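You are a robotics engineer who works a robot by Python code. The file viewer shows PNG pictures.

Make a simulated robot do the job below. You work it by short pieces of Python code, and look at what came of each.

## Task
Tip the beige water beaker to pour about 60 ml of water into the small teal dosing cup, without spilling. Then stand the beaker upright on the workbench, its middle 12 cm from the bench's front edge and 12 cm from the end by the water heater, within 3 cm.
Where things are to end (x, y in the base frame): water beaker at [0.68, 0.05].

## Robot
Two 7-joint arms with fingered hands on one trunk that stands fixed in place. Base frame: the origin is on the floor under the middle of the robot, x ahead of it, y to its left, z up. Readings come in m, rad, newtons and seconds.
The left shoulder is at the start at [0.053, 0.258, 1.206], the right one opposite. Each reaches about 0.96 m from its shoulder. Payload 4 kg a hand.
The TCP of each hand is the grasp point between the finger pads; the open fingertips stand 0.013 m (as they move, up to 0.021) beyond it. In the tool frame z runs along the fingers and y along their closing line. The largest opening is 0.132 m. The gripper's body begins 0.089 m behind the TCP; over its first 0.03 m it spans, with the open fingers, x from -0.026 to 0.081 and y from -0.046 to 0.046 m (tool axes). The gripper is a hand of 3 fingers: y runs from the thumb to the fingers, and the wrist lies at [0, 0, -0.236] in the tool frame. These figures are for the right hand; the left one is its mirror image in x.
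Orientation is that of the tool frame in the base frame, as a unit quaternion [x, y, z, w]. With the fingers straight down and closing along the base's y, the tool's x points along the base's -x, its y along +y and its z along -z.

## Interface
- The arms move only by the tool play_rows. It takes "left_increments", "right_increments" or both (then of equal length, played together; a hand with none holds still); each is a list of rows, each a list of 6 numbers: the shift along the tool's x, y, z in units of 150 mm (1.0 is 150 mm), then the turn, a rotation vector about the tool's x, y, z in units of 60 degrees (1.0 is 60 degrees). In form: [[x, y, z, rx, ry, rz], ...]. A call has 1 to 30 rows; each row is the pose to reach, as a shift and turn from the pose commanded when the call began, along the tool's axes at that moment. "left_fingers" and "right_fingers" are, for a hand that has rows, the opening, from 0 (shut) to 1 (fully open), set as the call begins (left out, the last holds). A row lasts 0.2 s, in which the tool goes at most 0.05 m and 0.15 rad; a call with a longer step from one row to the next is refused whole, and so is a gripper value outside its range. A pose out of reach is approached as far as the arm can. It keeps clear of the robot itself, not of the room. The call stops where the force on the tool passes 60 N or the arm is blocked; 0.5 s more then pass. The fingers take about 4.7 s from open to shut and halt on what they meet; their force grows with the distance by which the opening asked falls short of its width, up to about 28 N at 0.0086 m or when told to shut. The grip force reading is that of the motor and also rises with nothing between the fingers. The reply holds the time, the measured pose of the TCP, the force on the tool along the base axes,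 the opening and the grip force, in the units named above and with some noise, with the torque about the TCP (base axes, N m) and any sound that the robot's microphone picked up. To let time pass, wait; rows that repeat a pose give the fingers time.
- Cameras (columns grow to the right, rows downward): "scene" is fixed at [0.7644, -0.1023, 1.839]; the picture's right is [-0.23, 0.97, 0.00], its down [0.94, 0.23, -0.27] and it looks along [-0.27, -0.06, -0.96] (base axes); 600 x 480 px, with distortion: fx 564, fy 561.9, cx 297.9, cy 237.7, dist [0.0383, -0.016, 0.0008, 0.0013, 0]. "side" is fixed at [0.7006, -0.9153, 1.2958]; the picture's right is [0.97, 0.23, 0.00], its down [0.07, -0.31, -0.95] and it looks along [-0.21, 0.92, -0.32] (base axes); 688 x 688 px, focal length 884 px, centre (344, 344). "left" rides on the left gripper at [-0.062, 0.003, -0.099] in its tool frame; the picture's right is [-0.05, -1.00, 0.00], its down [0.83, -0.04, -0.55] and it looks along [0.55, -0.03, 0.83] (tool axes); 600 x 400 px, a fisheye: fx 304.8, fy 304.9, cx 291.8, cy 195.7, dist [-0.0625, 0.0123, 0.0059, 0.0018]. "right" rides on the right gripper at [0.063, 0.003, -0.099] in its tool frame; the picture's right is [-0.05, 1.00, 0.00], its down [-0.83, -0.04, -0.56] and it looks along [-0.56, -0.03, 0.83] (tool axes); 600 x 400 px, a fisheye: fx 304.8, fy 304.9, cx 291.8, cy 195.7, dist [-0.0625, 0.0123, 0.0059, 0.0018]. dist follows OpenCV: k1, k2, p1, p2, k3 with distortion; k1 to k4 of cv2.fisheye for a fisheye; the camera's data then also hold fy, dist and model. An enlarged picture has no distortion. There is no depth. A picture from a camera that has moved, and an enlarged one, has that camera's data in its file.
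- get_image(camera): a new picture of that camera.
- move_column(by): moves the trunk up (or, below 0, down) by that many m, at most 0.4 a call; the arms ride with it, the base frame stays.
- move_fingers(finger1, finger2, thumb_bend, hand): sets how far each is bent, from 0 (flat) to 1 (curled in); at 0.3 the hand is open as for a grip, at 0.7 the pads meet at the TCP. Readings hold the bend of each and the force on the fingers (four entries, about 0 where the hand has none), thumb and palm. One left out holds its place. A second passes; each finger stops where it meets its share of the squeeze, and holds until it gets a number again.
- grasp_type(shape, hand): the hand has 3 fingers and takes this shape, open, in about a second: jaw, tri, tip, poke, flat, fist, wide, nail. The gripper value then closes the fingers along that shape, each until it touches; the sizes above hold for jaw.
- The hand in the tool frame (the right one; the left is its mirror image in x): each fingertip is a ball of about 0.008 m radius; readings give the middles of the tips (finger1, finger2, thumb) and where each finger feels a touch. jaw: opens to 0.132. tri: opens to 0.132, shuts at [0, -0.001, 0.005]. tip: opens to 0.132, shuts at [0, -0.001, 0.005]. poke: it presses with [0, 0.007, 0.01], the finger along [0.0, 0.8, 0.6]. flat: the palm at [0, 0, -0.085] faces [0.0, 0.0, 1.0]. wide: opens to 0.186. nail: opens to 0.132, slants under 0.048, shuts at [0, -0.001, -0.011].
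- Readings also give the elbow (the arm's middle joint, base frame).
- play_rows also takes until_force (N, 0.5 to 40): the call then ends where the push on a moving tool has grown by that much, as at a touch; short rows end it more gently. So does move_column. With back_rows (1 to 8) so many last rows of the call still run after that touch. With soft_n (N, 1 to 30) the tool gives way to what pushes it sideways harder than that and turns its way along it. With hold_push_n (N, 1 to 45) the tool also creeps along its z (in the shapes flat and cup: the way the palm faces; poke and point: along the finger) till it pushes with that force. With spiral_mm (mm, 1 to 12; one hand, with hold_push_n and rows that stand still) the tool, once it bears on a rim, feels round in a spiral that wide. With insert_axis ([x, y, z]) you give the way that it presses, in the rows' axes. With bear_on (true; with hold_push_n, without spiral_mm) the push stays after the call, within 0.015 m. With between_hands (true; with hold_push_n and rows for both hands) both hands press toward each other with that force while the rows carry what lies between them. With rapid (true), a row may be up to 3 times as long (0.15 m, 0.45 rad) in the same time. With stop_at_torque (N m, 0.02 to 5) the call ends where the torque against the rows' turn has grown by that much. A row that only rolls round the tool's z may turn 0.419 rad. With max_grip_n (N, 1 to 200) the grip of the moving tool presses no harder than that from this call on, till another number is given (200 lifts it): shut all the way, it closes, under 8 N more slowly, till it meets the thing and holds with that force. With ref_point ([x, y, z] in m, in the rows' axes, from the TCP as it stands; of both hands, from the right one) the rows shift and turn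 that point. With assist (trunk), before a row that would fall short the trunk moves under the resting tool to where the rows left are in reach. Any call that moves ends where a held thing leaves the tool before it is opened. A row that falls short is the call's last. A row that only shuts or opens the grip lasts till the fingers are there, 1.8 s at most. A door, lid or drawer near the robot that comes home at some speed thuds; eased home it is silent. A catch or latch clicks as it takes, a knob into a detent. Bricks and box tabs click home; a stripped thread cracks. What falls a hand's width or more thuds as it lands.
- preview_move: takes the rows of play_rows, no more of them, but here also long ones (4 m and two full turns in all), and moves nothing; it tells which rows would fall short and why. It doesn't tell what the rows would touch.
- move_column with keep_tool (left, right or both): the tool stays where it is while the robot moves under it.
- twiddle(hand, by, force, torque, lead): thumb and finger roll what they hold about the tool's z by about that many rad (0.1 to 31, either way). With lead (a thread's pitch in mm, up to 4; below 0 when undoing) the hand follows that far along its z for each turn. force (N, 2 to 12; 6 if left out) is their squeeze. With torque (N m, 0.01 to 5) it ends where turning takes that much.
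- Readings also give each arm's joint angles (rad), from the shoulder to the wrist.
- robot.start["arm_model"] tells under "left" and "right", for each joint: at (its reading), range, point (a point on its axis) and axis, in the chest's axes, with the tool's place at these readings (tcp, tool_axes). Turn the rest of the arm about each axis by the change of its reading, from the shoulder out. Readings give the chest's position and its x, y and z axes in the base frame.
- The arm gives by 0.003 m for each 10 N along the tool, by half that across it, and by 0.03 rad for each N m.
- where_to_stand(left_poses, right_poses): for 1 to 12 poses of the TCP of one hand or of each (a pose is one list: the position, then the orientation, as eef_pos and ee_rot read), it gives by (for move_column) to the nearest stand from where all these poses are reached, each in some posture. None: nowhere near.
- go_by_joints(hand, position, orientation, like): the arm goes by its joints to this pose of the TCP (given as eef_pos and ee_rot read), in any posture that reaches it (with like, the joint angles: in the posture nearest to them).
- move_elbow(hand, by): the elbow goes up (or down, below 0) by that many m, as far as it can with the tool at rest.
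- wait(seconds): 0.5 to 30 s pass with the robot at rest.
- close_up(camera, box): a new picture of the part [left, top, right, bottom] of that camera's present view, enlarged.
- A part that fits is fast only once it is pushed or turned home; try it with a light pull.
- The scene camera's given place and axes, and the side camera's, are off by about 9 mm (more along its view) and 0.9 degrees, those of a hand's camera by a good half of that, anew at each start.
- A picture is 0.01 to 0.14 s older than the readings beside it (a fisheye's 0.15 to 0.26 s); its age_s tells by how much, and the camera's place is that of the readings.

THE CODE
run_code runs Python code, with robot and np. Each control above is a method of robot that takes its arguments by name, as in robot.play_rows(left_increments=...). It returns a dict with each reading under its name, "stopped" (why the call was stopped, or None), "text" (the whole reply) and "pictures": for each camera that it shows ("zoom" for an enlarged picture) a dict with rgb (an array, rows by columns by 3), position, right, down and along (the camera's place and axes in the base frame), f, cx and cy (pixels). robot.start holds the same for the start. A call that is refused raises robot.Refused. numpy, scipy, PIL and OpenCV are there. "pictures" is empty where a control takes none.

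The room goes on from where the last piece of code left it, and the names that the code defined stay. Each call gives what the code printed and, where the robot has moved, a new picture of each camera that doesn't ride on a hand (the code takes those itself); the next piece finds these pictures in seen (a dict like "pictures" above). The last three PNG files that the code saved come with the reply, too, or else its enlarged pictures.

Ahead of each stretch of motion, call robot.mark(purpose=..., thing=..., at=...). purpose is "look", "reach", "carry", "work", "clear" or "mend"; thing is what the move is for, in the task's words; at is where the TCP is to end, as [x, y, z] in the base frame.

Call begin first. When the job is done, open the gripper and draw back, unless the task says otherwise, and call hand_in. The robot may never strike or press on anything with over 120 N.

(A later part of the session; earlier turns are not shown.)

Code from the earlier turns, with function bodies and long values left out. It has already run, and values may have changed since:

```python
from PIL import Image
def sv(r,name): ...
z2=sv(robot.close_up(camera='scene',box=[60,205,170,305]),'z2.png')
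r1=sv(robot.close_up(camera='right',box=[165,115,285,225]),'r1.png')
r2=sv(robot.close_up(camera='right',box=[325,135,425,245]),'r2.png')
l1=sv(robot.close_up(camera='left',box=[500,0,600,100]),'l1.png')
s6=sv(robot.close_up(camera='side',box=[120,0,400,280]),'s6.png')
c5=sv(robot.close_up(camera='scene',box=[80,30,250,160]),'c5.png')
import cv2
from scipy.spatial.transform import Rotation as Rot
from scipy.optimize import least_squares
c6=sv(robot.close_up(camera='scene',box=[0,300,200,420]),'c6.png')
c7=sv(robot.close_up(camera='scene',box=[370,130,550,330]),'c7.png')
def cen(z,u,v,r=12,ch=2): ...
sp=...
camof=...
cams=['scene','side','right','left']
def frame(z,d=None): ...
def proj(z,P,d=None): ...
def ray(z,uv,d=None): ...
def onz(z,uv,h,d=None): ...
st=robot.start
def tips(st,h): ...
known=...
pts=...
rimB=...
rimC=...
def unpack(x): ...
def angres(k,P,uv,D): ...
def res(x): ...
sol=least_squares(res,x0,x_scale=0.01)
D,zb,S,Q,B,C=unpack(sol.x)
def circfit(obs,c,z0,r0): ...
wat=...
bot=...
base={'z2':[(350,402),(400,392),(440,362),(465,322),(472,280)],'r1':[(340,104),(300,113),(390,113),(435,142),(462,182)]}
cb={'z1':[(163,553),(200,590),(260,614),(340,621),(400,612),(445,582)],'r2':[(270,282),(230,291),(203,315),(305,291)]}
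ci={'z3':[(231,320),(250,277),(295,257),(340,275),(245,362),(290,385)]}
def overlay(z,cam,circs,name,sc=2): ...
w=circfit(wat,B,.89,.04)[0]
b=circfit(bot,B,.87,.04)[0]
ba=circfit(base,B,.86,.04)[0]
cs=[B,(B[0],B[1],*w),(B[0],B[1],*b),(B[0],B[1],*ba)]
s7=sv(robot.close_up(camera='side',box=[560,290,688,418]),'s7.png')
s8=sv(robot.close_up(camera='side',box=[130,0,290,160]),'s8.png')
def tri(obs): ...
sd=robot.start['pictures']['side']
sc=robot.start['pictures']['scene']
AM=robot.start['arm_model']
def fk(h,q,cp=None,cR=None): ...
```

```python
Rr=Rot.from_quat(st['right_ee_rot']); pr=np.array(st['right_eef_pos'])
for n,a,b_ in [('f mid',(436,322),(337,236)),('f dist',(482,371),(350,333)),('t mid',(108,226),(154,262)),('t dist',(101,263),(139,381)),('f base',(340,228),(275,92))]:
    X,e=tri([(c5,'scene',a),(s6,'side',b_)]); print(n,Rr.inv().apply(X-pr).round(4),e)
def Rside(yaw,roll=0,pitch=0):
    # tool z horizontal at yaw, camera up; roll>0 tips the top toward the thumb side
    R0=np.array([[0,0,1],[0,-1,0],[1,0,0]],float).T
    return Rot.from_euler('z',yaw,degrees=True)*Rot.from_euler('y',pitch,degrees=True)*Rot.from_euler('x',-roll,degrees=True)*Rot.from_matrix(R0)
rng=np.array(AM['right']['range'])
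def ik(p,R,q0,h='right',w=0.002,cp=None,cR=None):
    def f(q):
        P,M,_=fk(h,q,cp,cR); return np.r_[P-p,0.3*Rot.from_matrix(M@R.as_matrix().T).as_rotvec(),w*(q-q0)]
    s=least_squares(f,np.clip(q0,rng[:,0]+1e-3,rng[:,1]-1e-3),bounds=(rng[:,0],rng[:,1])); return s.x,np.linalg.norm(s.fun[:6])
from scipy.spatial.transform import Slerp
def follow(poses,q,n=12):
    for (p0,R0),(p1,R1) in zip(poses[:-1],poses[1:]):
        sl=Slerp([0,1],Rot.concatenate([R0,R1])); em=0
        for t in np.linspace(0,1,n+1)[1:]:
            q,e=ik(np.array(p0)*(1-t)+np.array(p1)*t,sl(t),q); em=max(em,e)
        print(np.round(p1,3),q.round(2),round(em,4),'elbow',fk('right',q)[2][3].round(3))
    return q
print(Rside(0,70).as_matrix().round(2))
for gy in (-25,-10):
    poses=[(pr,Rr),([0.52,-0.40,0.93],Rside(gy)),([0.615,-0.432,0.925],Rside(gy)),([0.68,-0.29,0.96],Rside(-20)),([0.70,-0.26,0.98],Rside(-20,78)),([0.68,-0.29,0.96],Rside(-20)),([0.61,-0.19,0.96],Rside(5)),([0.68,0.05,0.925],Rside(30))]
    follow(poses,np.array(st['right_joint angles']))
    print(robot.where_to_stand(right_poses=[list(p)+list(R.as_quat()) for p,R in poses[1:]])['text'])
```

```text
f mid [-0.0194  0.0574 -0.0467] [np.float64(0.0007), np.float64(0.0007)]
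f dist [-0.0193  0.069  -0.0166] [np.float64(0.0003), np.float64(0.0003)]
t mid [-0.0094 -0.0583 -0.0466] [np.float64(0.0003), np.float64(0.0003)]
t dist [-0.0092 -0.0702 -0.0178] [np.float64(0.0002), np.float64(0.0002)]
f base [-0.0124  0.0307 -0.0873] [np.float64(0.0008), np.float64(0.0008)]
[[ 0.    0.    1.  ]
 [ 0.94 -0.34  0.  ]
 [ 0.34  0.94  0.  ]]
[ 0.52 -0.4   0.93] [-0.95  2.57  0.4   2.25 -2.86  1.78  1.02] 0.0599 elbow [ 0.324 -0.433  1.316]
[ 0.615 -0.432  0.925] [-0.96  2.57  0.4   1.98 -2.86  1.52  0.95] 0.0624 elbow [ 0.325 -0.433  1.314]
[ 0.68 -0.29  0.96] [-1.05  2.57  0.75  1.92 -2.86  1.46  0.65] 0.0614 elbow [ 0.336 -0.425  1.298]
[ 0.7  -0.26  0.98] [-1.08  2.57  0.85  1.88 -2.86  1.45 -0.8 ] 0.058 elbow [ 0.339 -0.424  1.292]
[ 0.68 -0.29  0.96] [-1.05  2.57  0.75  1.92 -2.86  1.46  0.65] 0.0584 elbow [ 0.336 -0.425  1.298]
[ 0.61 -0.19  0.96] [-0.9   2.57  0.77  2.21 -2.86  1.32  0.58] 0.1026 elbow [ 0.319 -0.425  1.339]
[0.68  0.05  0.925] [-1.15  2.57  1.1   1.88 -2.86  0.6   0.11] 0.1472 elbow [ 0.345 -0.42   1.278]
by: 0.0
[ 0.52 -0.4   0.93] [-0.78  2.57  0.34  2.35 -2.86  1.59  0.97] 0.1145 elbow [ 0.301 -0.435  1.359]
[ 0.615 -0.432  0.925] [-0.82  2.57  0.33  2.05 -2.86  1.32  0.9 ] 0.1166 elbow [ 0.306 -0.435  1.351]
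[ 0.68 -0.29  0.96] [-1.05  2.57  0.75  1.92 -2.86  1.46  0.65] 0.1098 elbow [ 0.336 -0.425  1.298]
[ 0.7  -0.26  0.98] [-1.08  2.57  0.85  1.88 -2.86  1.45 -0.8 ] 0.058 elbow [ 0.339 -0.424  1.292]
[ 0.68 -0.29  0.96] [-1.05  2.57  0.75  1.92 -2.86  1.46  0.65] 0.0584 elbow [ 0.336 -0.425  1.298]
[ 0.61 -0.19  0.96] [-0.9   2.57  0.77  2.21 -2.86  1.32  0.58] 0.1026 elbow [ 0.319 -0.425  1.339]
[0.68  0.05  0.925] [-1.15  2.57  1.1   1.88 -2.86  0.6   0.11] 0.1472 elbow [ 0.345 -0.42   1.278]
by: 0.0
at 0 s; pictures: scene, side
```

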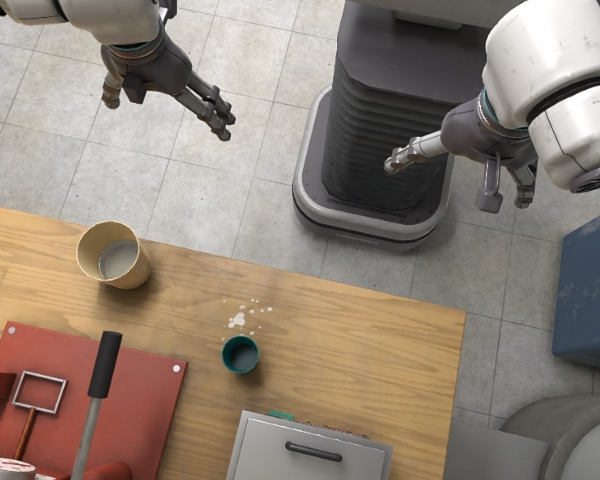

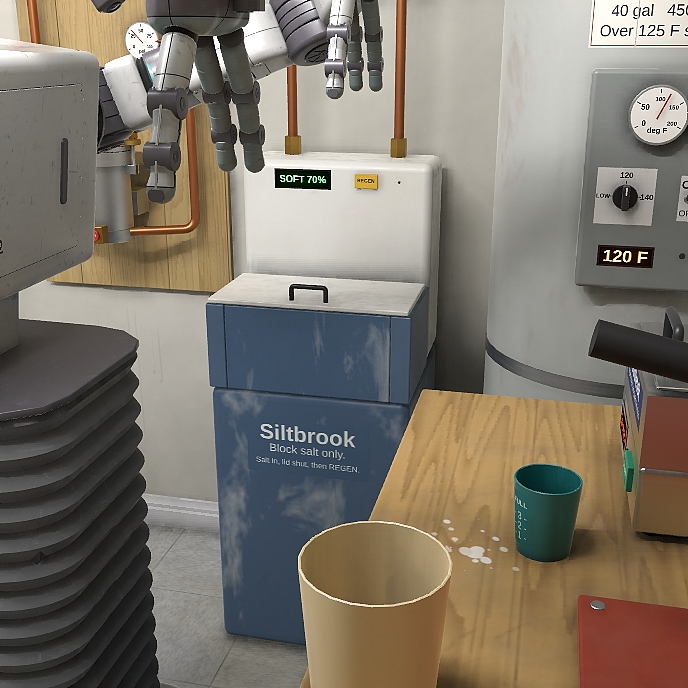

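```python
rs=np.random.RandomState(0)
def sols(p,R,n=80):
    out=[]
    for i in range(n):
        q,e=ik(np.array(p),R,rs.uniform(rng[:,0],rng[:,1]),w=1e-4)
        if e<1e-3 and all(np.abs(q-o).max()>0.35 for o in out): out.append(q)
    out.sort(key=lambda q:np.abs(q-np.array(st['right_joint angles'])).sum())
    for q in out: print(q.round(2),'elbow',fk('right',q)[2][3].round(2),'margin',np.minimum(q-rng[:,0],rng[:,1]-q).min().round(2))
    return out
print('cam up'); su=sols([0.615,-0.432,0.925],Rside(-10))
def rows_for(poses,p0,R0):
    return [list(R0.inv().apply(np.array(p)-p0)/0.15)+list((R0.inv()*R).as_rotvec()/np.radians(60)) for p,R in poses]
poses=[([0.50,-0.41,0.95],Rside(-10)),([0.615,-0.432,0.925],Rside(-10)),([0.68,-0.29,0.96],Rside(-10)),([0.70,-0.26,0.98],Rside(-10,78)),([0.68,-0.29,0.96],Rside(-10)),([0.61,-0.19,0.96],Rside(15)),([0.68,0.05,0.925],Rside(40))]
print(robot.preview_move(right_increments=rows_for(poses,pr,Rr))['text'])
```

```text
cam up
[-0.08  0.19  0.12  1.83 -0.77 -0.14  2.55] elbow [ 0.02 -0.33  0.87] margin 0.45
[-0.06  0.12  0.12  1.88 -0.48 -0.16  2.19] elbow [ 0.02 -0.3   0.87] margin 0.52
[-0.04  0.03  0.16  1.95 -0.09 -0.22  1.72] elbow [ 0.03 -0.27  0.87] margin 0.43
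[-0.1   0.3   0.1   1.8  -1.12 -0.15  3.  ] elbow [ 0.01 -0.36  0.88] margin 0.0
[-1.15  2.02  0.54  2.07  2.57  1.27  0.77] elbow [ 0.22 -0.56  1.23] margin 0.0
[ 0.05 -0.2   0.32  2.05  0.44 -0.4   1.  ] elbow [ 0.06 -0.2   0.87] margin 0.2
[ 0.29  1.29 -0.66  2.09  2.43  0.9   0.33] elbow [ 0.1  -0.58  1.1 ] margin 0.43
[-0.11  0.95 -0.08  2.08  2.47  0.63 -0.02] elbow [ 0.04 -0.53  1.  ] margin 0.39
[ 0.18 -0.4   0.51  2.08  0.64 -0.58  0.61] elbow [ 0.1  -0.14  0.89] margin 0.0
[ 0.65  1.34 -1.06  2.09  2.44  0.98  0.42] elbow [ 0.12 -0.58  1.12] margin 0.42
[-1.02  2.57 -0.18  1.89 -0.42 -1.52 -1.61] elbow [ 0.32 -0.45  1.29] margin 0.0
[-0.12  0.36  0.31  1.92 -2.86  0.19 -1.43] elbow [ 0.01 -0.39  0.89] margin 0.0
[-0.1   0.28  0.32  1.85 -2.49  0.15 -1.89] elbow [ 0.01 -0.36  0.88] margin 0.37
[-0.08  0.2   0.33  1.81 -2.18  0.13 -2.27] elbow [ 0.01 -0.34  0.88] margin 0.6
[ 0.1   1.16 -0.6   1.8  -1.11 -0.79 -2.48] elbow [ 0.07 -0.56  1.05] margin 0.53
[-0.13  0.62 -0.05  1.78 -1.28 -0.36 -2.83] elbow [ 0.01 -0.45  0.93] margin 0.17
[-0.15  0.56  0.2   2.02  2.84  0.33 -0.7 ] elbow [ 0.01 -0.44  0.92] margin 0.02
[ 1.42  1.34 -1.91  2.08  2.48  1.1   0.56] elbow [ 0.15 -0.58  1.17] margin 0.39
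[ 0.09 -0.23  0.56  1.79 -1.87  0.42 -3.  ] elbow [ 0.07 -0.2   0.87] margin 0.0
[ 0.64  1.32 -1.27  1.81 -1.01 -0.96 -2.34] elbow [ 0.12 -0.58  1.11] margin 0.67
[ 1.97  1.15 -2.57  2.07  2.56  1.26  0.75] elbow [ 0.21 -0.56  1.22] margin 0.0
[ 1.66  1.26 -2.43  1.82 -0.87 -1.14 -2.16] elbow [ 0.17 -0.58  1.18] margin 0.13
[ 1.98 -0.1   2.57  1.98  0.08 -1.6  -0.99] elbow [ 0.39 -0.24  1.27] margin 0.0
right hand would fall short: row 1, 2, 3, 4, 5, 6, 7 (row 1: joint 2, 5 at its end (1 is at the shoulder); short by 0.049 m and 0.541 rad; another posture of the arm reaches the last pose; with assist the robot looks for a place from which the rows are in reach)
right fingertips at the last pose, as now bent (base frame): [[0.729, -0.003, 0.938], [0.729, -0.003, 0.914], [0.632, 0.11, 0.925]]
at 0 s; pictures: scene, side
```

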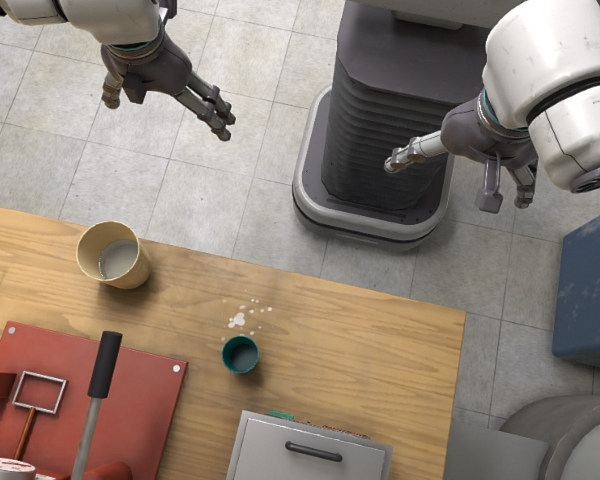

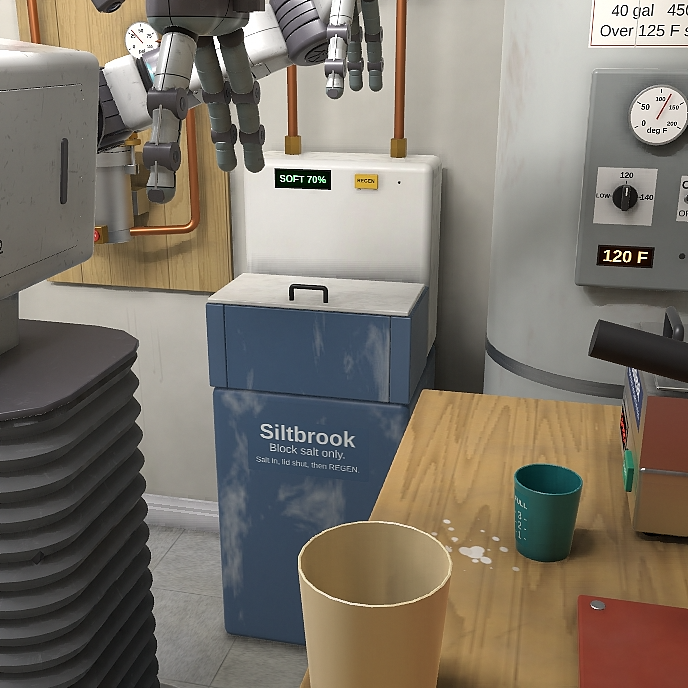

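```python
q0=np.array(st['right_joint angles'])
for gy in (-20,-28):
  for el in (0.2,0.45):
    Rg=Rside(gy); zt=Rg.apply([0,0,1]); pg=np.r_[B[:2],0.925]+0.005*zt; pp=pg-0.10*zt+[0,0,0.04]
    def f(q):
        P,M,_=fk('right',q); return np.r_[P-pp,0.3*Rot.from_matrix(M@Rg.as_matrix().T).as_rotvec(),0.1*(q[1]-el)]
    qp=least_squares(f,[-0.3,el,0.16,2.2,-0.3,-0.5,1.9],bounds=(rng[:,0],rng[:,1])).x
    print('== yaw',gy,'pre',pp.round(3),qp.round(2),fk('right',qp)[2][3].round(2))
    print([fk('right',q0+(qp-q0)*t)[0].round(2).tolist() for t in np.linspace(0,1,11)])
    poses=[(pp,Rg),(pg,Rg),([0.68,-0.29,0.96],Rside(-15)),([0.70,-0.26,0.98],Rside(-15,78)),([0.68,-0.29,0.96],Rside(-15)),([0.61,-0.19,0.96],Rside(5)),([0.68,0.05,0.925],Rside(25))]
    follow(poses,qp)
```

```text
== yaw -20 pre [ 0.523 -0.399  0.965] [-0.33  0.2   0.03  2.14 -1.15 -0.44  2.89] [-0.07 -0.33  0.89]
[[0.46, -0.32, 1.22], [0.49, -0.33, 1.17], [0.52, -0.32, 1.13], [0.54, -0.32, 1.1], [0.56, -0.31, 1.08], [0.57, -0.31, 1.06], [0.58, -0.32, 1.04], [0.58, -0.33, 1.03], [0.57, -0.35, 1.01], [0.55, -0.38, 0.99], [0.52, -0.4, 0.97]]
[ 0.617 -0.433  0.925] [-0.05  0.21  0.06  1.79 -1.22 -0.34  2.99] 0.0 elbow [ 0.025 -0.33   0.873]
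[ 0.68 -0.29  0.96] [ 0.16  0.1  -0.2   1.73 -1.16 -0.51  2.79] 0.0 elbow [ 0.093 -0.285  0.868]
[ 0.7  -0.26  0.98] [ 0.34  0.37 -0.52  1.71 -1.02 -0.81  1.6 ] 0.0 elbow [ 0.147 -0.367  0.896]
[ 0.68 -0.29  0.96] [ 0.16  0.09 -0.2   1.73 -1.16 -0.5   2.79] 0.0 elbow [ 0.093 -0.282  0.868]
[ 0.61 -0.19  0.96] [-0.03  0.25 -0.36  1.97 -0.98 -0.37  2.7 ] 0.0 elbow [ 0.031 -0.333  0.873]
[0.68  0.05  0.925] [ 0.29 -0.07 -0.55  1.45 -1.09 -0.13  2.68] 0.0 elbow [ 0.135 -0.219  0.877]
== yaw -20 pre [ 0.523 -0.399  0.965] [-0.34  0.41 -0.04  2.16 -1.11 -0.61  3.  ] [-0.06 -0.39  0.91]
[[0.46, -0.32, 1.22], [0.49, -0.33, 1.17], [0.52, -0.32, 1.13], [0.55, -0.32, 1.1], [0.57, -0.31, 1.07], [0.58, -0.31, 1.06], [0.59, -0.32, 1.04], [0.59, -0.33, 1.03], [0.58, -0.35, 1.01], [0.56, -0.38, 0.99], [0.52, -0.4, 0.97]]
[ 0.617 -0.433  0.925] [-0.05  0.21  0.06  1.79 -1.22 -0.34  3.  ] 0.0 elbow [ 0.024 -0.333  0.874]
[ 0.68 -0.29  0.96] [ 0.16  0.1  -0.21  1.73 -1.16 -0.51  2.8 ] 0.0 elbow [ 0.093 -0.287  0.868]
[ 0.7  -0.26  0.98] [ 0.34  0.37 -0.52  1.71 -1.02 -0.81  1.6 ] 0.0 elbow [ 0.148 -0.368  0.897]
[ 0.68 -0.29  0.96] [ 0.16  0.09 -0.2   1.73 -1.16 -0.5   2.79] 0.0 elbow [ 0.093 -0.284  0.868]
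[ 0.61 -0.19  0.96] [-0.03  0.26 -0.36  1.97 -0.98 -0.38  2.71] 0.0 elbow [ 0.031 -0.334  0.874]
[0.68  0.05  0.925] [ 0.3  -0.07 -0.55  1.45 -1.09 -0.13  2.69] 0.0 elbow [ 0.136 -0.22   0.877]
== yaw -28 pre [ 0.528 -0.386  0.965] [-0.26  0.2  -0.08  2.1  -1.25 -0.67  2.94] [-0.04 -0.32  0.88]
[[0.46, -0.32, 1.22], [0.5, -0.33, 1.17], [0.53, -0.33, 1.13], [0.56, -0.33, 1.1], [0.58, -0.33, 1.07], [0.59, -0.33, 1.05], [0.6, -0.33, 1.04], [0.6, -0.34, 1.02], [0.59, -0.36, 1.01], [0.56, -0.37, 0.99], [0.53, -0.39, 0.97]]
[ 0.616 -0.433  0.925] [-0.01  0.13  0.04  1.77 -1.31 -0.48  3.  ] 0.0 elbow [ 0.038 -0.304  0.868]
[ 0.68 -0.29  0.96] [ 0.15  0.08 -0.19  1.73 -1.16 -0.49  2.78] 0.0 elbow [ 0.092 -0.278  0.867]
[ 0.7  -0.26  0.98] [ 0.33  0.36 -0.5   1.71 -1.02 -0.79  1.59] 0.0 elbow [ 0.146 -0.362  0.894]
[ 0.68 -0.29  0.96] [ 0.15  0.07 -0.18  1.73 -1.17 -0.48  2.77] 0.0 elbow [ 0.092 -0.275  0.867]
[ 0.61 -0.19  0.96] [-0.03  0.24 -0.35  1.97 -0.97 -0.37  2.68] 0.0 elbow [ 0.03  -0.328  0.873]
[0.68  0.05  0.925] [ 0.29 -0.07 -0.54  1.45 -1.07 -0.13  2.66] 0.0 elbow [ 0.134 -0.217  0.877]
== yaw -28 pre [ 0.528 -0.386  0.965] [-0.24  0.41 -0.18  2.12 -1.16 -0.85  3.  ] [-0.03 -0.39  0.9 ]
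[[0.46, -0.32, 1.22], [0.5, -0.33, 1.17], [0.53, -0.33, 1.13], [0.56, -0.33, 1.1], [0.59, -0.33, 1.08], [0.6, -0.33, 1.06], [0.61, -0.34, 1.04], [0.61, -0.35, 1.03], [0.59, -0.36, 1.01], [0.57, -0.38, 0.99], [0.53, -0.39, 0.97]]
[ 0.616 -0.433  0.925] [-0.01  0.13  0.04  1.77 -1.31 -0.48  3.  ] 0.0 elbow [ 0.038 -0.304  0.868]
[ 0.68 -0.29  0.96] [ 0.15  0.08 -0.19  1.73 -1.16 -0.49  2.78] 0.0 elbow [ 0.092 -0.278  0.867]
[ 0.7  -0.26  0.98] [ 0.33  0.36 -0.5   1.71 -1.02 -0.79  1.59] 0.0 elbow [ 0.146 -0.362  0.894]
[ 0.68 -0.29  0.96] [ 0.15  0.07 -0.18  1.73 -1.17 -0.48  2.77] 0.0 elbow [ 0.092 -0.275  0.867]
[ 0.61 -0.19  0.96] [-0.03  0.24 -0.35  1.97 -0.97 -0.37  2.68] 0.0 elbow [ 0.03  -0.328  0.873]
[0.68  0.05  0.925] [ 0.29 -0.07 -0.54  1.45 -1.07 -0.13  2.66] 0.0 elbow [ 0.134 -0.217  0.877]
at 0 s; pictures: none, as the robot has not moved
```

```python
handpts=np.array([[sx*0.012,0.074,0.005] for sx in(-1,1)]+[[0,-.075,.004],[0,-.058,-.047],[.012,.058,-.047],[-.012,.058,-.047],[-.045,0,-.104],[.075,0,-.099]])
def clr(P):
    dr=np.hypot(P[:,0]-B[0],P[:,1]-B[1])-0.05; dz=P[:,2]-B[2]
    return np.hypot(np.maximum(dr,0),np.maximum(dz,0)).min()-0.01
Rg=Rside(0,0,15); zt=Rg.apply([0,0,1]); pg=np.r_[B[:2],zb+0.057]+0.004*zt; pp=pg-0.125*zt+[0,0,0.03]
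for el in (0.2,0.4):
    def f(q):
        P,M,_=fk('right',q); return np.r_[P-pp,0.3*Rot.from_matrix(M@Rg.as_matrix().T).as_rotvec(),0.1*(q[1]-el)]
    qp=least_squares(f,[-0.3,el,0.16,2.2,0.2,-0.5,1.3],bounds=(rng[:,0],rng[:,1])).x
    print('== pre',pp.round(3),qp.round(2),fk('right',qp)[2][3].round(2))
    o=[]
    for t in np.linspace(0,1,11):
        P,M,_=fk('right',q0+(qp-q0)*t); o.append(P.round(2).tolist()+[round(clr(P+handpts@M.T),3)])
    print(np.array(o))
    poses=[(pp,Rg),(pg,Rg),([0.68,-0.29,0.96],Rside(-8,0,15)),([0.71,-0.26,0.98],Rot.from_euler('z',-8,degrees=True)*Rot.from_euler('x',-78,degrees=True)*Rg),([0.68,-0.29,0.96],Rside(-8,0,15)),([0.61,-0.19,0.96],Rside(15,0,15)),([0.68,0.05,0.92],Rside(35,0,15))]
    follow(poses,qp)
    if el==0.2: qpre=qp
```

```text
== pre [ 0.495 -0.431  0.982] [-0.35  0.2   0.35  2.49  0.45 -0.75  1.5 ] [-0.07 -0.34  0.9 ]
[[ 0.46  -0.32   1.22   0.242]
 [ 0.48  -0.28   1.19   0.199]
 [ 0.5   -0.24   1.2    0.198]
 [ 0.52  -0.23   1.23   0.216]
 [ 0.54  -0.25   1.25   0.229]
 [ 0.56  -0.29   1.26   0.224]
 [ 0.57  -0.35   1.24   0.198]
 [ 0.57  -0.41   1.2    0.157]
 [ 0.56  -0.44   1.13   0.103]
 [ 0.53  -0.45   1.05   0.057]
 [ 0.5   -0.43   0.98   0.072]]
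[ 0.616 -0.431  0.919] [-0.02  0.21  0.19  2.08  0.36 -0.66  1.47] 0.0 elbow [ 0.035 -0.334  0.873]
[ 0.68 -0.29  0.96] [ 0.22 -0.29  0.    1.94 -0.35 -0.71  1.6 ] 0.0 elbow [ 0.115 -0.163  0.884]
[ 0.71 -0.26  0.98] [ 0.3  -0.08 -0.22  1.62 -1.22 -0.68  1.32] 0.0 elbow [ 0.14  -0.223  0.878]
[ 0.68 -0.29  0.96] [ 0.22 -0.27 -0.    1.94 -0.35 -0.71  1.62] 0.0 elbow [ 0.115 -0.166  0.883]
[ 0.61 -0.19  0.96] [ 0.01 -0.02 -0.2   2.22  0.07 -0.8   1.46] 0.0 elbow [ 0.043 -0.245  0.865]
[0.68 0.05 0.92] [ 0.32 -0.15 -0.48  1.72  0.16 -0.66  1.37] 0.0 elbow [ 0.143 -0.192  0.883]
== pre [ 0.495 -0.431  0.982] [-0.47  0.4   0.32  2.47  0.31 -0.61  1.79] [-0.1  -0.4   0.93]
[[ 0.46  -0.32   1.22   0.242]
 [ 0.48  -0.28   1.19   0.195]
 [ 0.49  -0.24   1.18   0.185]
 [ 0.51  -0.23   1.19   0.198]
 [ 0.53  -0.23   1.21   0.209]
 [ 0.55  -0.26   1.22   0.204]
 [ 0.56  -0.31   1.2    0.184]
 [ 0.57  -0.36   1.17   0.147]
 [ 0.56  -0.4    1.12   0.107]
 [ 0.53  -0.43   1.05   0.069]
 [ 0.5   -0.43   0.98   0.072]]
[ 0.616 -0.431  0.919] [-0.08  0.4   0.1   2.06  0.23 -0.55  1.76] 0.0 elbow [ 0.019 -0.392  0.894]
[ 0.68 -0.29  0.96] [ 0.2  -0.08 -0.11  1.93 -0.4  -0.74  1.87] 0.0 elbow [ 0.109 -0.228  0.871]
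[ 0.71 -0.26  0.98] [ 0.35  0.14 -0.41  1.63 -1.09 -0.85  1.44] 0.0 elbow [ 0.157 -0.293  0.882]
[ 0.68 -0.29  0.96] [ 0.2  -0.08 -0.11  1.93 -0.4  -0.74  1.87] 0.0 elbow [ 0.109 -0.228  0.871]
[ 0.61 -0.19  0.96] [ 0.02  0.18 -0.29  2.21 -0.01 -0.75  1.73] 0.0 elbow [ 0.048 -0.312  0.869]
[0.68 0.05 0.92] [ 0.38 -0.   -0.61  1.71  0.1  -0.6   1.62] 0.0 elbow [ 0.162 -0.24   0.883]
at 0 s; pictures: none, as the robot has not moved
```

```python
robot.mark(purpose='reach',thing='water beaker',at=pg.round(4).tolist())
r=robot.go_by_joints(hand='right',position=pp.tolist(),orientation=Rg.as_quat().tolist(),like=((qpre+qp)/2).tolist())
print(r['text'])
poses=[(pg,Rg),([0.68,-0.29,0.96],Rside(-8,0,15)),([0.71,-0.26,0.98],Rot.from_euler('z',-8,degrees=True)*Rot.from_euler('x',-78,degrees=True)*Rg),([0.68,-0.29,0.96],Rside(-8,0,15)),([0.61,-0.19,0.96],Rside(15,0,15)),([0.68,0.05,0.92],Rside(35,0,15))]
print(robot.preview_move(right_increments=rows_for(poses,pp,Rg))['text'])
h1=sv(robot.get_image(camera='right'),'h1.png')
h2=sv(robot.close_up(camera='right',box=[170,90,420,340]),'h2.png')
```

```text
time_s: 5.3
left_eef_pos: [0.4896, 0.0352, 1.2574]
left_ee_rot: [0.0, 1.0, 0.002, -0.001]
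left_contact_force: [0.5, -0.4, -0.5]
left_wrist_torque: [-0.02, 0.01, 0.05]
left_gripper_width: 0.1317
left_grasp_force: 0.0
left_shape: jaw
left_bend: [0.3, 0.3, 0.3]
left_finger forces: [0.0, 0.0, 0.0, 0.0, 0.0, 0.0]
left_fingertips: [[-0.0127, 0.0734, 0.0059], [0.0117, 0.0741, 0.0053], [-0.0001, -0.0745, 0.0042]]
left_joint angles: [2.061, 0.353, -1.312, 1.328, -1.309, 2.012, -0.492]
left_elbow: [0.3565, 0.3469, 1.3314]
right_eef_pos: [0.4951, -0.4312, 0.9826]
right_ee_rot: [0.793, 0.0, 0.609, 0.0]
right_contact_force: [0.4, 0.1, -0.5]
right_wrist_torque: [-0.01, 0.01, 0.03]
right_gripper_width: 0.132
right_grasp_force: 0.0
right_shape: jaw
right_bend: [0.3, 0.3, 0.3]
right_finger forces: [0.0, 0.0, 0.0, 0.0, 0.0, 0.0]
right_fingertips: [[0.0115, 0.0737, 0.0046], [-0.0124, 0.0737, 0.005], [0.001, -0.075, 0.0044]]
right_joint angles: [-0.555, 0.524, 0.312, 2.459, 0.162, -0.529, 2.025]
right_elbow: [-0.1059, -0.4363, 0.9608]
trunk travel left (down, up): [-0.238, 0.224]
chest position: [0.017, -0.002, 1.2099]
chest axes: [[0.9912, 0.0001, -0.132], [0.0, 1.0, 0.001], [0.132, -0.001, 0.9912]]
every row is in reach
right fingertips at the last pose, as now bent (base frame): [[0.729, -0.006, 0.93], [0.724, -0.01, 0.907], [0.64, 0.114, 0.919]]
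at 5 s; pictures: scene, side, h1.png, h2.png
```

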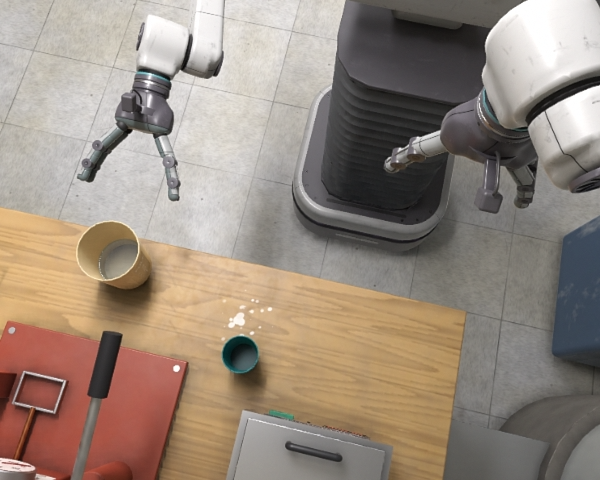

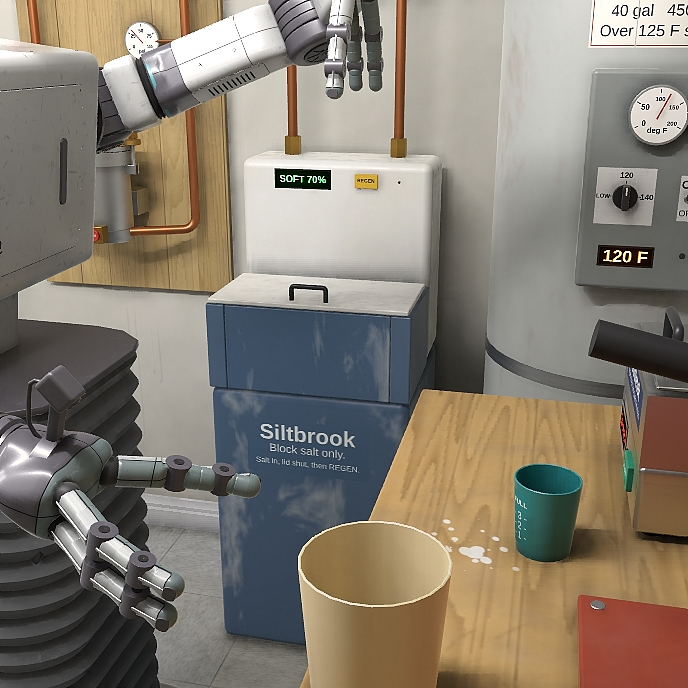

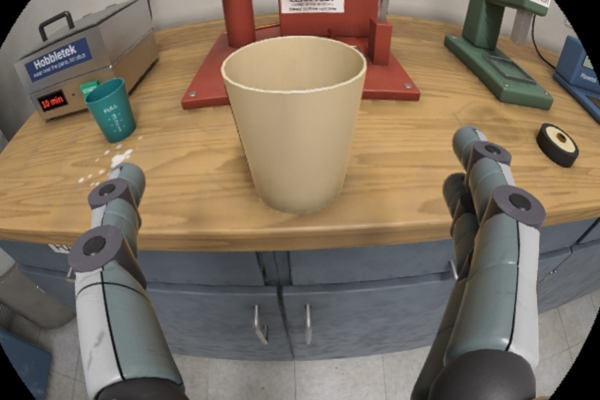

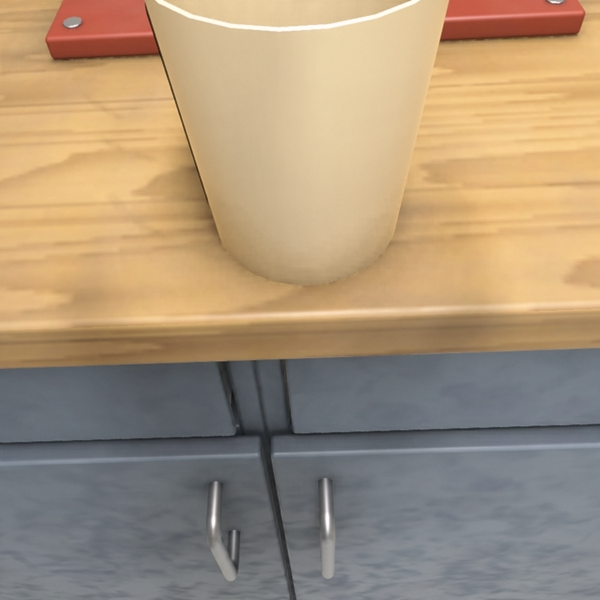

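```python
st2=r
h3=robot.close_up(camera='right',box=[195,25,395,225])['pictures']['zoom']
h4=robot.close_up(camera='right',box=[60,70,180,190])['pictures']['zoom']
overlay(h3,'right',[B,(B[0],B[1],zb,0.0405)],'o1.png',1.5)
overlay(h4,'right',[C,(C[0],C[1],zb,0.0242)]+[(*S[n],0.0002) for n in S],'o2.png',1.5)
s9=sv(robot.close_up(camera='side',box=[100,450,290,640]),'s9.png')
print(proj(s9,tips(st2,'right'),D['side']))
```

```text
[[248.25124772 505.78620014]
 [224.4512068  620.81644816]
 [532.62691316 135.38569282]]
at 5 s; pictures: o1.png, o2.png, s9.png
```

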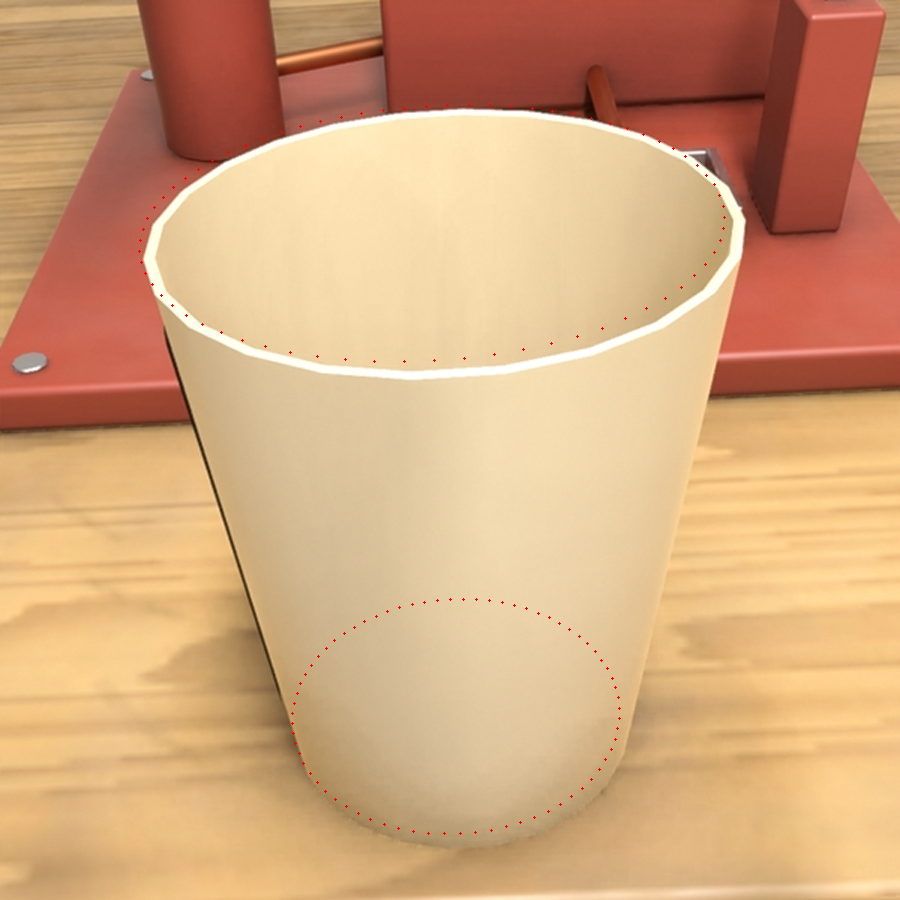

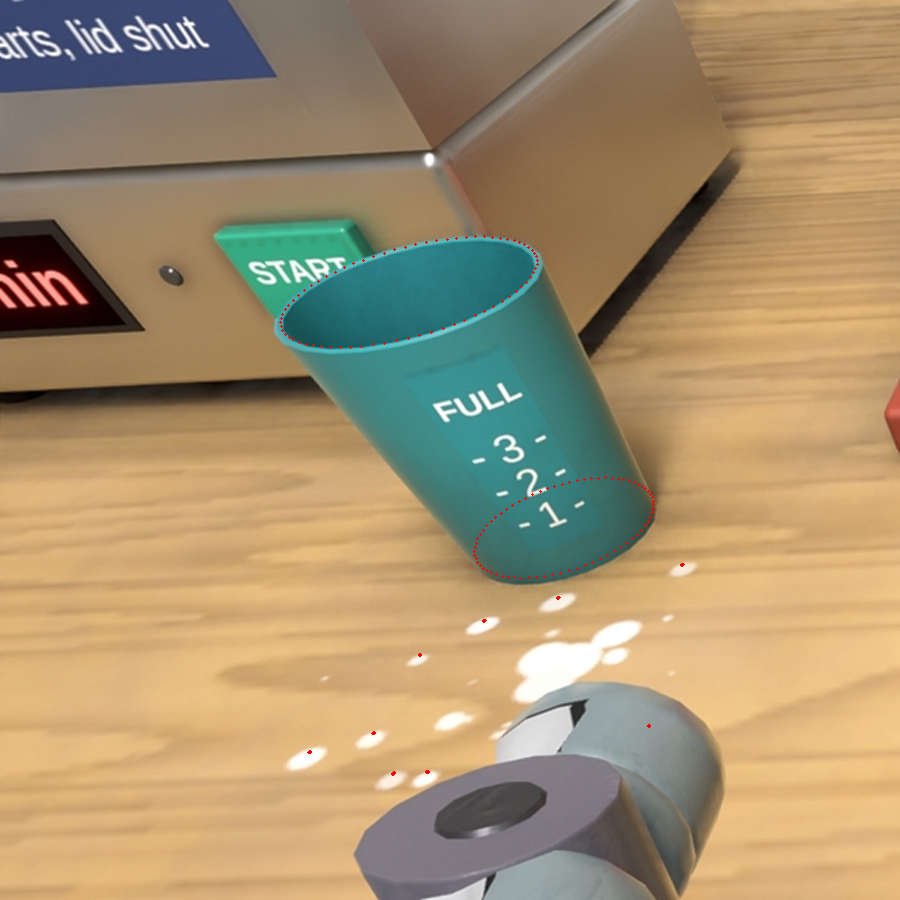

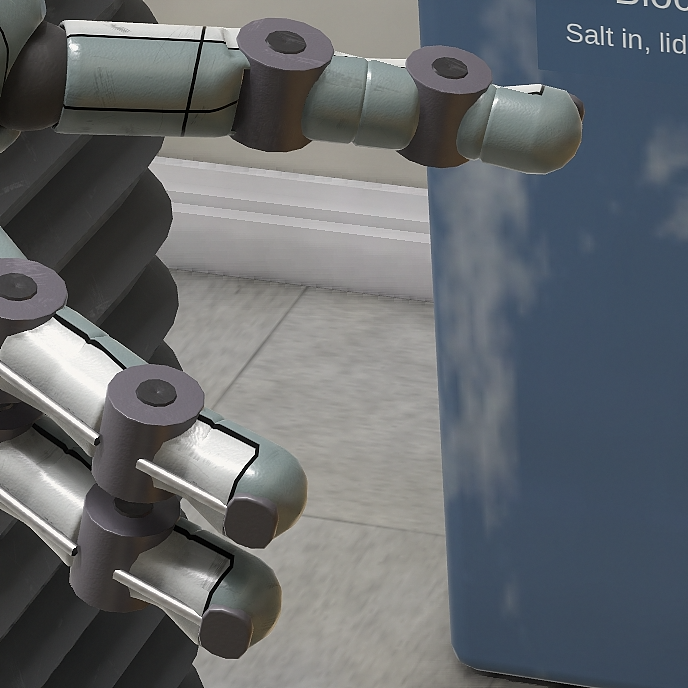

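```python
camof.update(h3='right',h4='right',s9='side',h2='right')
sc15=lambda L:[((u+.5)/1.5-.5,(v+.5)/1.5-.5) for u,v in L]
rimB['h3']=sc15([(150,259),(157,224),(185,191),(285,142),(410,114),(525,114),(640,136),(723,187),(739,219),(736,254),(712,291),(660,325),(587,353),(505,370),(412,375),(322,369),(245,350),(190,324),(160,293)])
rimC['h4']=sc15([(278,326),(300,347),(350,350),(420,337),(490,309),(533,277),(540,260),(520,242),(470,238),(400,252),(330,281),(292,306)])
sp['h4']={n:cen(h4,*sc15([p])[0],r=15) for n,p in dict(A=(307,758),B=(371,739),F=(482,625),G=(418,659),H=(682,569),L=(557,602)).items()}
pts['b1'].append(('h3',sc15([(30,362)])[0]))
T2=tips(st2,'right'); known+=[('s9',T2[0],(257,495)),('s9',T2[1],(232,606)),('s9',T2[2],(538,130))]
sol=least_squares(res,sol.x,x_scale=0.01); D,zb,S,Q,B,C=unpack(sol.x)
print('cost',sol.cost,len(sol.fun))
for c in cams: print(c,D[c].round(4))
print(zb,B,C)
base['h3']=sc15([(470,848),(400,840),(540,836),(600,797),(335,805)])
cb['h4']=sc15([(530,583),(590,568),(640,538),(490,577)])
print(circfit(wat,B,.89,.04),circfit(base,B,.86,.04),circfit(cb,C,.86,.025))
print('corner',onz(c7,[(316,435),(0,364),(311,478)],zb,D['scene']))
```

```text
cost 63.517484772157864 309
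scene [ 0.003  -0.0031 -0.0176 -0.0055  0.017   0.0126]
side [ 0.0028 -0.0004 -0.0038  0.0003 -0.0002 -0.0011]
right [-0.0027  0.0027  0.0031 -0.0088  0.0028  0.0006]
left [ 0.0013  0.0011  0.0079 -0.0026  0.0009 -0.0005]
0.8629532226495565 [ 0.6114642  -0.43153789  0.98146117  0.04898519] [ 0.72105547 -0.19195621  0.93202199  0.02867883]
(array([0.9009, 0.041 ]), np.float64(0.00039)) (array([0.8598, 0.04  ]), np.float64(0.00049)) (array([0.8623, 0.0245]), np.float64(0.00063))
corner [[ 0.55921986  0.17258201  0.86295322]
 [ 0.55844112 -0.06692452  0.86295322]
 [ 0.5914821   0.17339226  0.86295322]]
at 5 s; pictures: none, as the robot has not moved
```

```python
cmd=[pp.copy(),Rg]
def show(r):
    print('t',r['time_s'],'stopped',r['stopped'])
    for l in r['text'].split('\n'):
        if not l.startswith(('left','trunk','chest axes','time')): print('  ',l)
def play(poses,**kw):
    r=robot.play_rows(right_increments=rows_for(poses,cmd[0],cmd[1]),**kw)
    if r['stopped'] is None: cmd[0],cmd[1]=np.array(poses[-1][0],float),poses[-1][1]
    else: cmd[0],cmd[1]=np.array(r['right_eef_pos']),Rot.from_quat(r['right_ee_rot'])
    show(r); return r
ease=lambda t:t*t*(3-2*t)
pg=np.r_[B[:2],zb+0.057]+0.004*zt
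mid=pg-0.06*zt
path=[((1-s)**2*pp+2*s*(1-s)*mid+s*s*pg,Rg) for s in ease(np.linspace(0,1,9)[1:])]
robot.mark(purpose='reach',thing='water beaker',at=pg.round(4).tolist())
r=play(path)
h1=sv(robot.get_image(camera='right'),'h1.png')
```

```text
t 7.4 stopped None
   right_eef_pos: [0.6159, -0.4301, 0.9199]
   right_ee_rot: [0.793, 0.0, 0.609, 0.0]
   right_contact_force: [0.3, -0.2, 0.1]
   right_wrist_torque: [0.02, -0.02, -0.01]
   right_gripper_width: 0.132
   right_grasp_force: 0.0
   right_shape: jaw
   right_bend: [0.3, 0.3, 0.3]
   right_finger forces: [0.0, 0.0, 0.0, 0.0, 0.1, 0.0]
   right_fingertips: [[0.0115, 0.0737, 0.0046], [-0.0124, 0.0737, 0.005], [0.001, -0.075, 0.0044]]
   right_joint angles: [-0.122, 0.52, 0.047, 2.054, 0.105, -0.492, 1.997]
   right_elbow: [0.0114, -0.4278, 0.9138]
   right joints allow a turn about the tool's z of: [1.92, -6.283]
   chest position: [0.0181, -0.0015, 1.2109]
at 7 s; pictures: scene, side, h1.png
```

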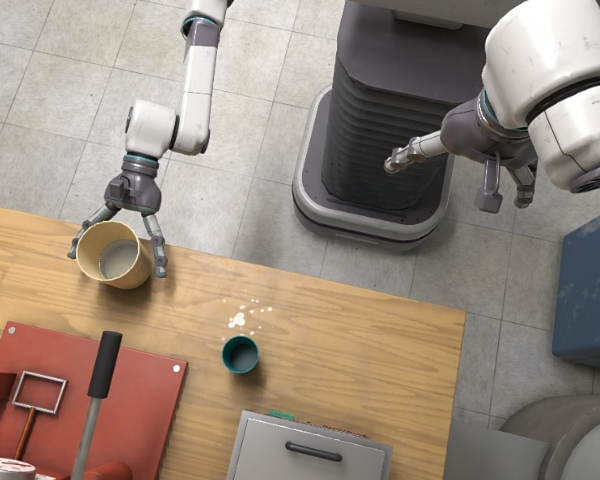

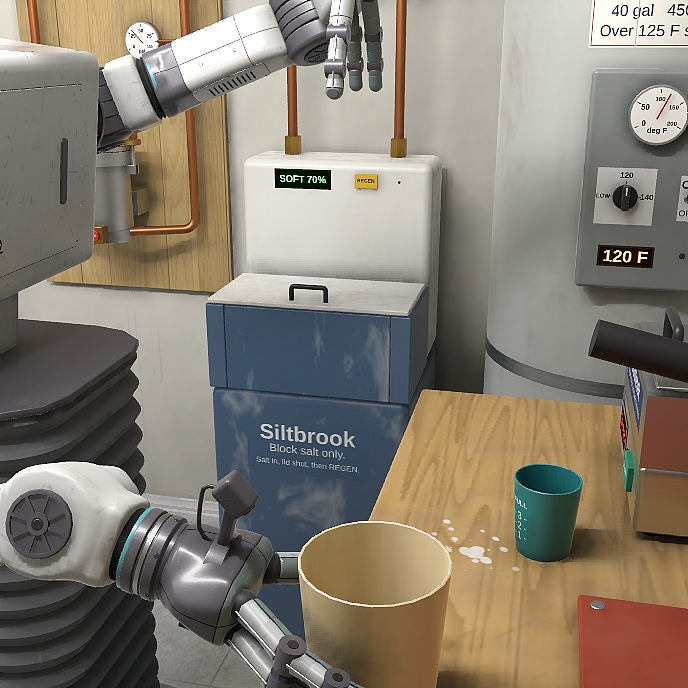

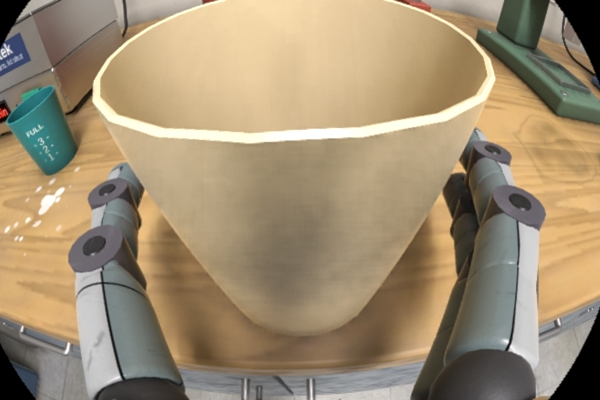

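```python
r=play([(pg,Rg)],right_fingers=0,max_grip_n=14)
h1=sv(robot.get_image(camera='right'),'h1.png')
```

```text
t 10.4 stopped None
   right_eef_pos: [0.6159, -0.4299, 0.9197]
   right_ee_rot: [0.793, 0.0, 0.609, 0.001]
   right_contact_force: [0.5, 0.3, -0.6]
   right_mean force: [-0.01, -0.03, -0.07]
   right_wrist_torque: [-0.02, 0.01, 0.03]
   right_gripper_width: 0.0835
   right_grasp_force: 14.1
   right_shape: jaw
   right_bend: [0.45, 0.45, 0.45]
   right_finger forces: [6.1, 6.3, 0.0, 0.0, 13.1, 0.0]
   right_fingertips: [[0.0122, 0.0496, 0.0045], [-0.0115, 0.0499, 0.0048], [0.0003, -0.0504, 0.003]]
   right_touch: [[0.0106, 0.044, 0.0015], [-0.0115, 0.0444, 0.0061], [0.0001, -0.0438, -0.0012]]
   right_joint angles: [-0.122, 0.52, 0.047, 2.054, 0.103, -0.494, 1.997]
   right_elbow: [0.0114, -0.4278, 0.9138]
   right joints allow a turn about the tool's z of: [1.92, -6.283]
   chest position: [0.0182, -0.0014, 1.2109]
at 10 s; pictures: scene, side, h1.png
```

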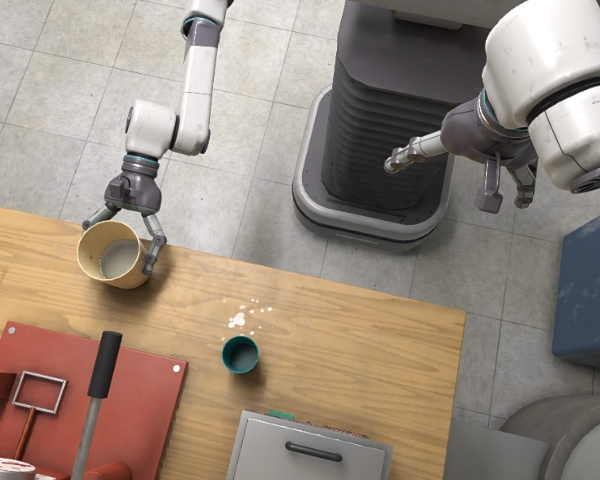

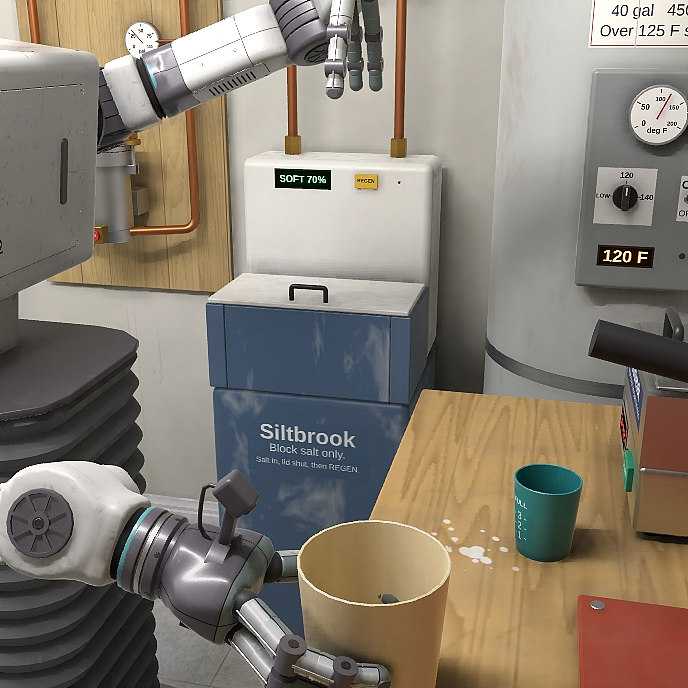

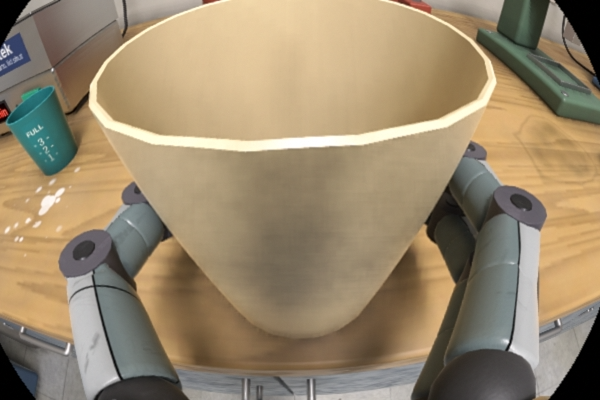

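```python
H=0.119; Rt,Rb=0.0497,0.0405; wall=0.0015; tb=0.003
def cap(th):
    h=np.linspace(tb,H,600); rr=Rb+(Rt-Rb)*h/H-wall; t=np.radians(th)
    s0=(Rt-wall)-(H-h)/np.tan(t); a=np.clip(s0/rr,-1,1)
    return np.trapezoid(rr**2*(np.arccos(a)-a*np.sqrt(1-a*a)),h)*1e6 if hasattr(np,'trapezoid') else np.trapz(rr**2*(np.arccos(a)-a*np.sqrt(1-a*a)),h)*1e6
print({t:round(cap(t)) for t in range(50,82,2)})
def vol(hw,H,Rb,Rt,tb,wall=0.0015):
    r0=Rb+(Rt-Rb)*tb/H-wall; r1=Rb+(Rt-Rb)*hw/H-wall; return np.pi*(hw-tb)*(r0*r0+r0*r1+r1*r1)/3*1e6
print('water',vol(0.0375,H,Rb,Rt,tb),'cup',{h:round(vol(h/1000,0.069,0.0244,0.0294,0.003),1) for h in (20,30,34,36,38,40,69)})
tcp_g=np.array(r['right_eef_pos'])
ob=Rg.inv().apply(np.r_[B[0]-0.0015,B[1]+0.001,zb]-tcp_g); ax=Rg.inv().apply([0,0,1])
PY=-8; u=Rot.from_euler('z',PY,degrees=True).apply([0,1,0])
def Rp(th,yaw=PY): return Rot.from_euler('z',yaw,degrees=True)*Rot.from_euler('x',-th,degrees=True)*Rg
def lipoff(R):
    a=R.apply(ax); d=np.array([0,0,-1.])+a[2]*a; d/=np.linalg.norm(d); return R.apply(ob)+H*a+Rt*d
def pourpose(th,back,up):
    R=Rp(th); return (C[:3]-back*u+[0,0,up]-lipoff(R),R)
def bpts(p,R):
    a=R.apply(ax); e1=np.cross(a,R.apply([0,1,0])); e1/=np.linalg.norm(e1); e2=np.cross(a,e1)
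    t=np.linspace(0,2*np.pi,72,endpoint=False)
    return np.vstack([p+R.apply(ob)+h*a+(Rb+(Rt-Rb)*h/H)*(np.outer(np.cos(t),e1)+np.outer(np.sin(t),e2)) for h in np.linspace(0,H,60)])
hp=np.array([[0,-.05,.003],[0,-.058,-.018],[0,-.058,-.047],[0,-.035,-.09],[-.04,0,-.104],[.012,.058,-.018],[-.012,.058,-.018],[-.012,.05,.005],[.07,0,-.099]])
def clear(p,R):
    out=[]
    for P,m in ((bpts(p,R),0),(p+R.apply(hp),0.013)):
        dc=np.hypot(np.maximum(np.hypot(P[:,0]-C[0],P[:,1]-C[1])-0.0295,0),np.maximum(P[:,2]-C[2],0)).min()
        out+=[P[:,2].min()-zb-m,dc-m,np.linalg.norm(P-[0.74,-0.34,1.114],axis=1).min()-0.013-m]
    return np.round(out,3)
def bez(P,s):
    P=[np.array(p,float) for p in P]
    while len(P)>1: P=[a*(1-s)+b*s for a,b in zip(P[:-1],P[1:])]
    return P[0]
p1,R1=pourpose(50,0.022,0.028)
N=24; path=[]
for s in ease(np.linspace(0,1,N+1)[1:]):
    th=50*np.clip((s-0.3)/0.7,0,1)**1.5
    path.append((bez([pg,pg+[0,0,0.06],p1-0.09*u+[-0.03,0,0.01],p1],s),Rp(th,PY*ease(s))))
for p,R in path[::2]+path[-1:]: print(p.round(3),clear(p,R))
print(robot.preview_move(right_increments=rows_for(path+[pourpose(76,0.01,0.012)],*cmd))['text'])
```

```text
{50: 332, 52: 308, 54: 283, 56: 257, 58: 232, 60: 207, 62: 183, 64: 161, 66: 139, 68: 118, 70: 99, 72: 80, 74: 63, 76: 48, 78: 34, 80: 21}
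water 178.4185714320037 cup {20: 30.1, 30: 49.3, 34: 57.3, 36: 61.3, 38: 65.4, 40: 69.6, 69: 135.3}
[ 0.615 -0.432  0.92 ] [0.    0.189 0.159 0.031 0.173 0.208]
[ 0.616 -0.431  0.926] [0.007 0.189 0.154 0.037 0.173 0.202]
[ 0.617 -0.43   0.937] [0.017 0.188 0.145 0.048 0.171 0.192]
[ 0.622 -0.425  0.948] [0.028 0.183 0.132 0.059 0.165 0.18 ]
[ 0.63  -0.417  0.957] [0.037 0.173 0.118 0.068 0.155 0.166]
[ 0.641 -0.404  0.963] [0.04  0.157 0.102 0.075 0.138 0.156]
[ 0.656 -0.386  0.965] [0.039 0.136 0.089 0.078 0.117 0.145]
[ 0.671 -0.365  0.965] [0.035 0.108 0.079 0.071 0.09  0.13 ]
[ 0.686 -0.343  0.963] [0.031 0.078 0.07  0.062 0.065 0.112]
[ 0.698 -0.321  0.961] [0.029 0.051 0.07  0.053 0.044 0.096]
[ 0.707 -0.304  0.959] [0.028 0.03  0.079 0.045 0.028 0.089]
[ 0.712 -0.294  0.958] [0.028 0.02  0.088 0.041 0.02  0.088]
[ 0.713 -0.293  0.958] [0.028 0.018 0.089 0.04  0.019 0.088]
every row is in reach
right fingertips at the last pose, as now bent (base frame): [[0.723, -0.277, 1.028], [0.714, -0.299, 1.022], [0.721, -0.264, 0.928]]
at 10 s; pictures: scene, side
```

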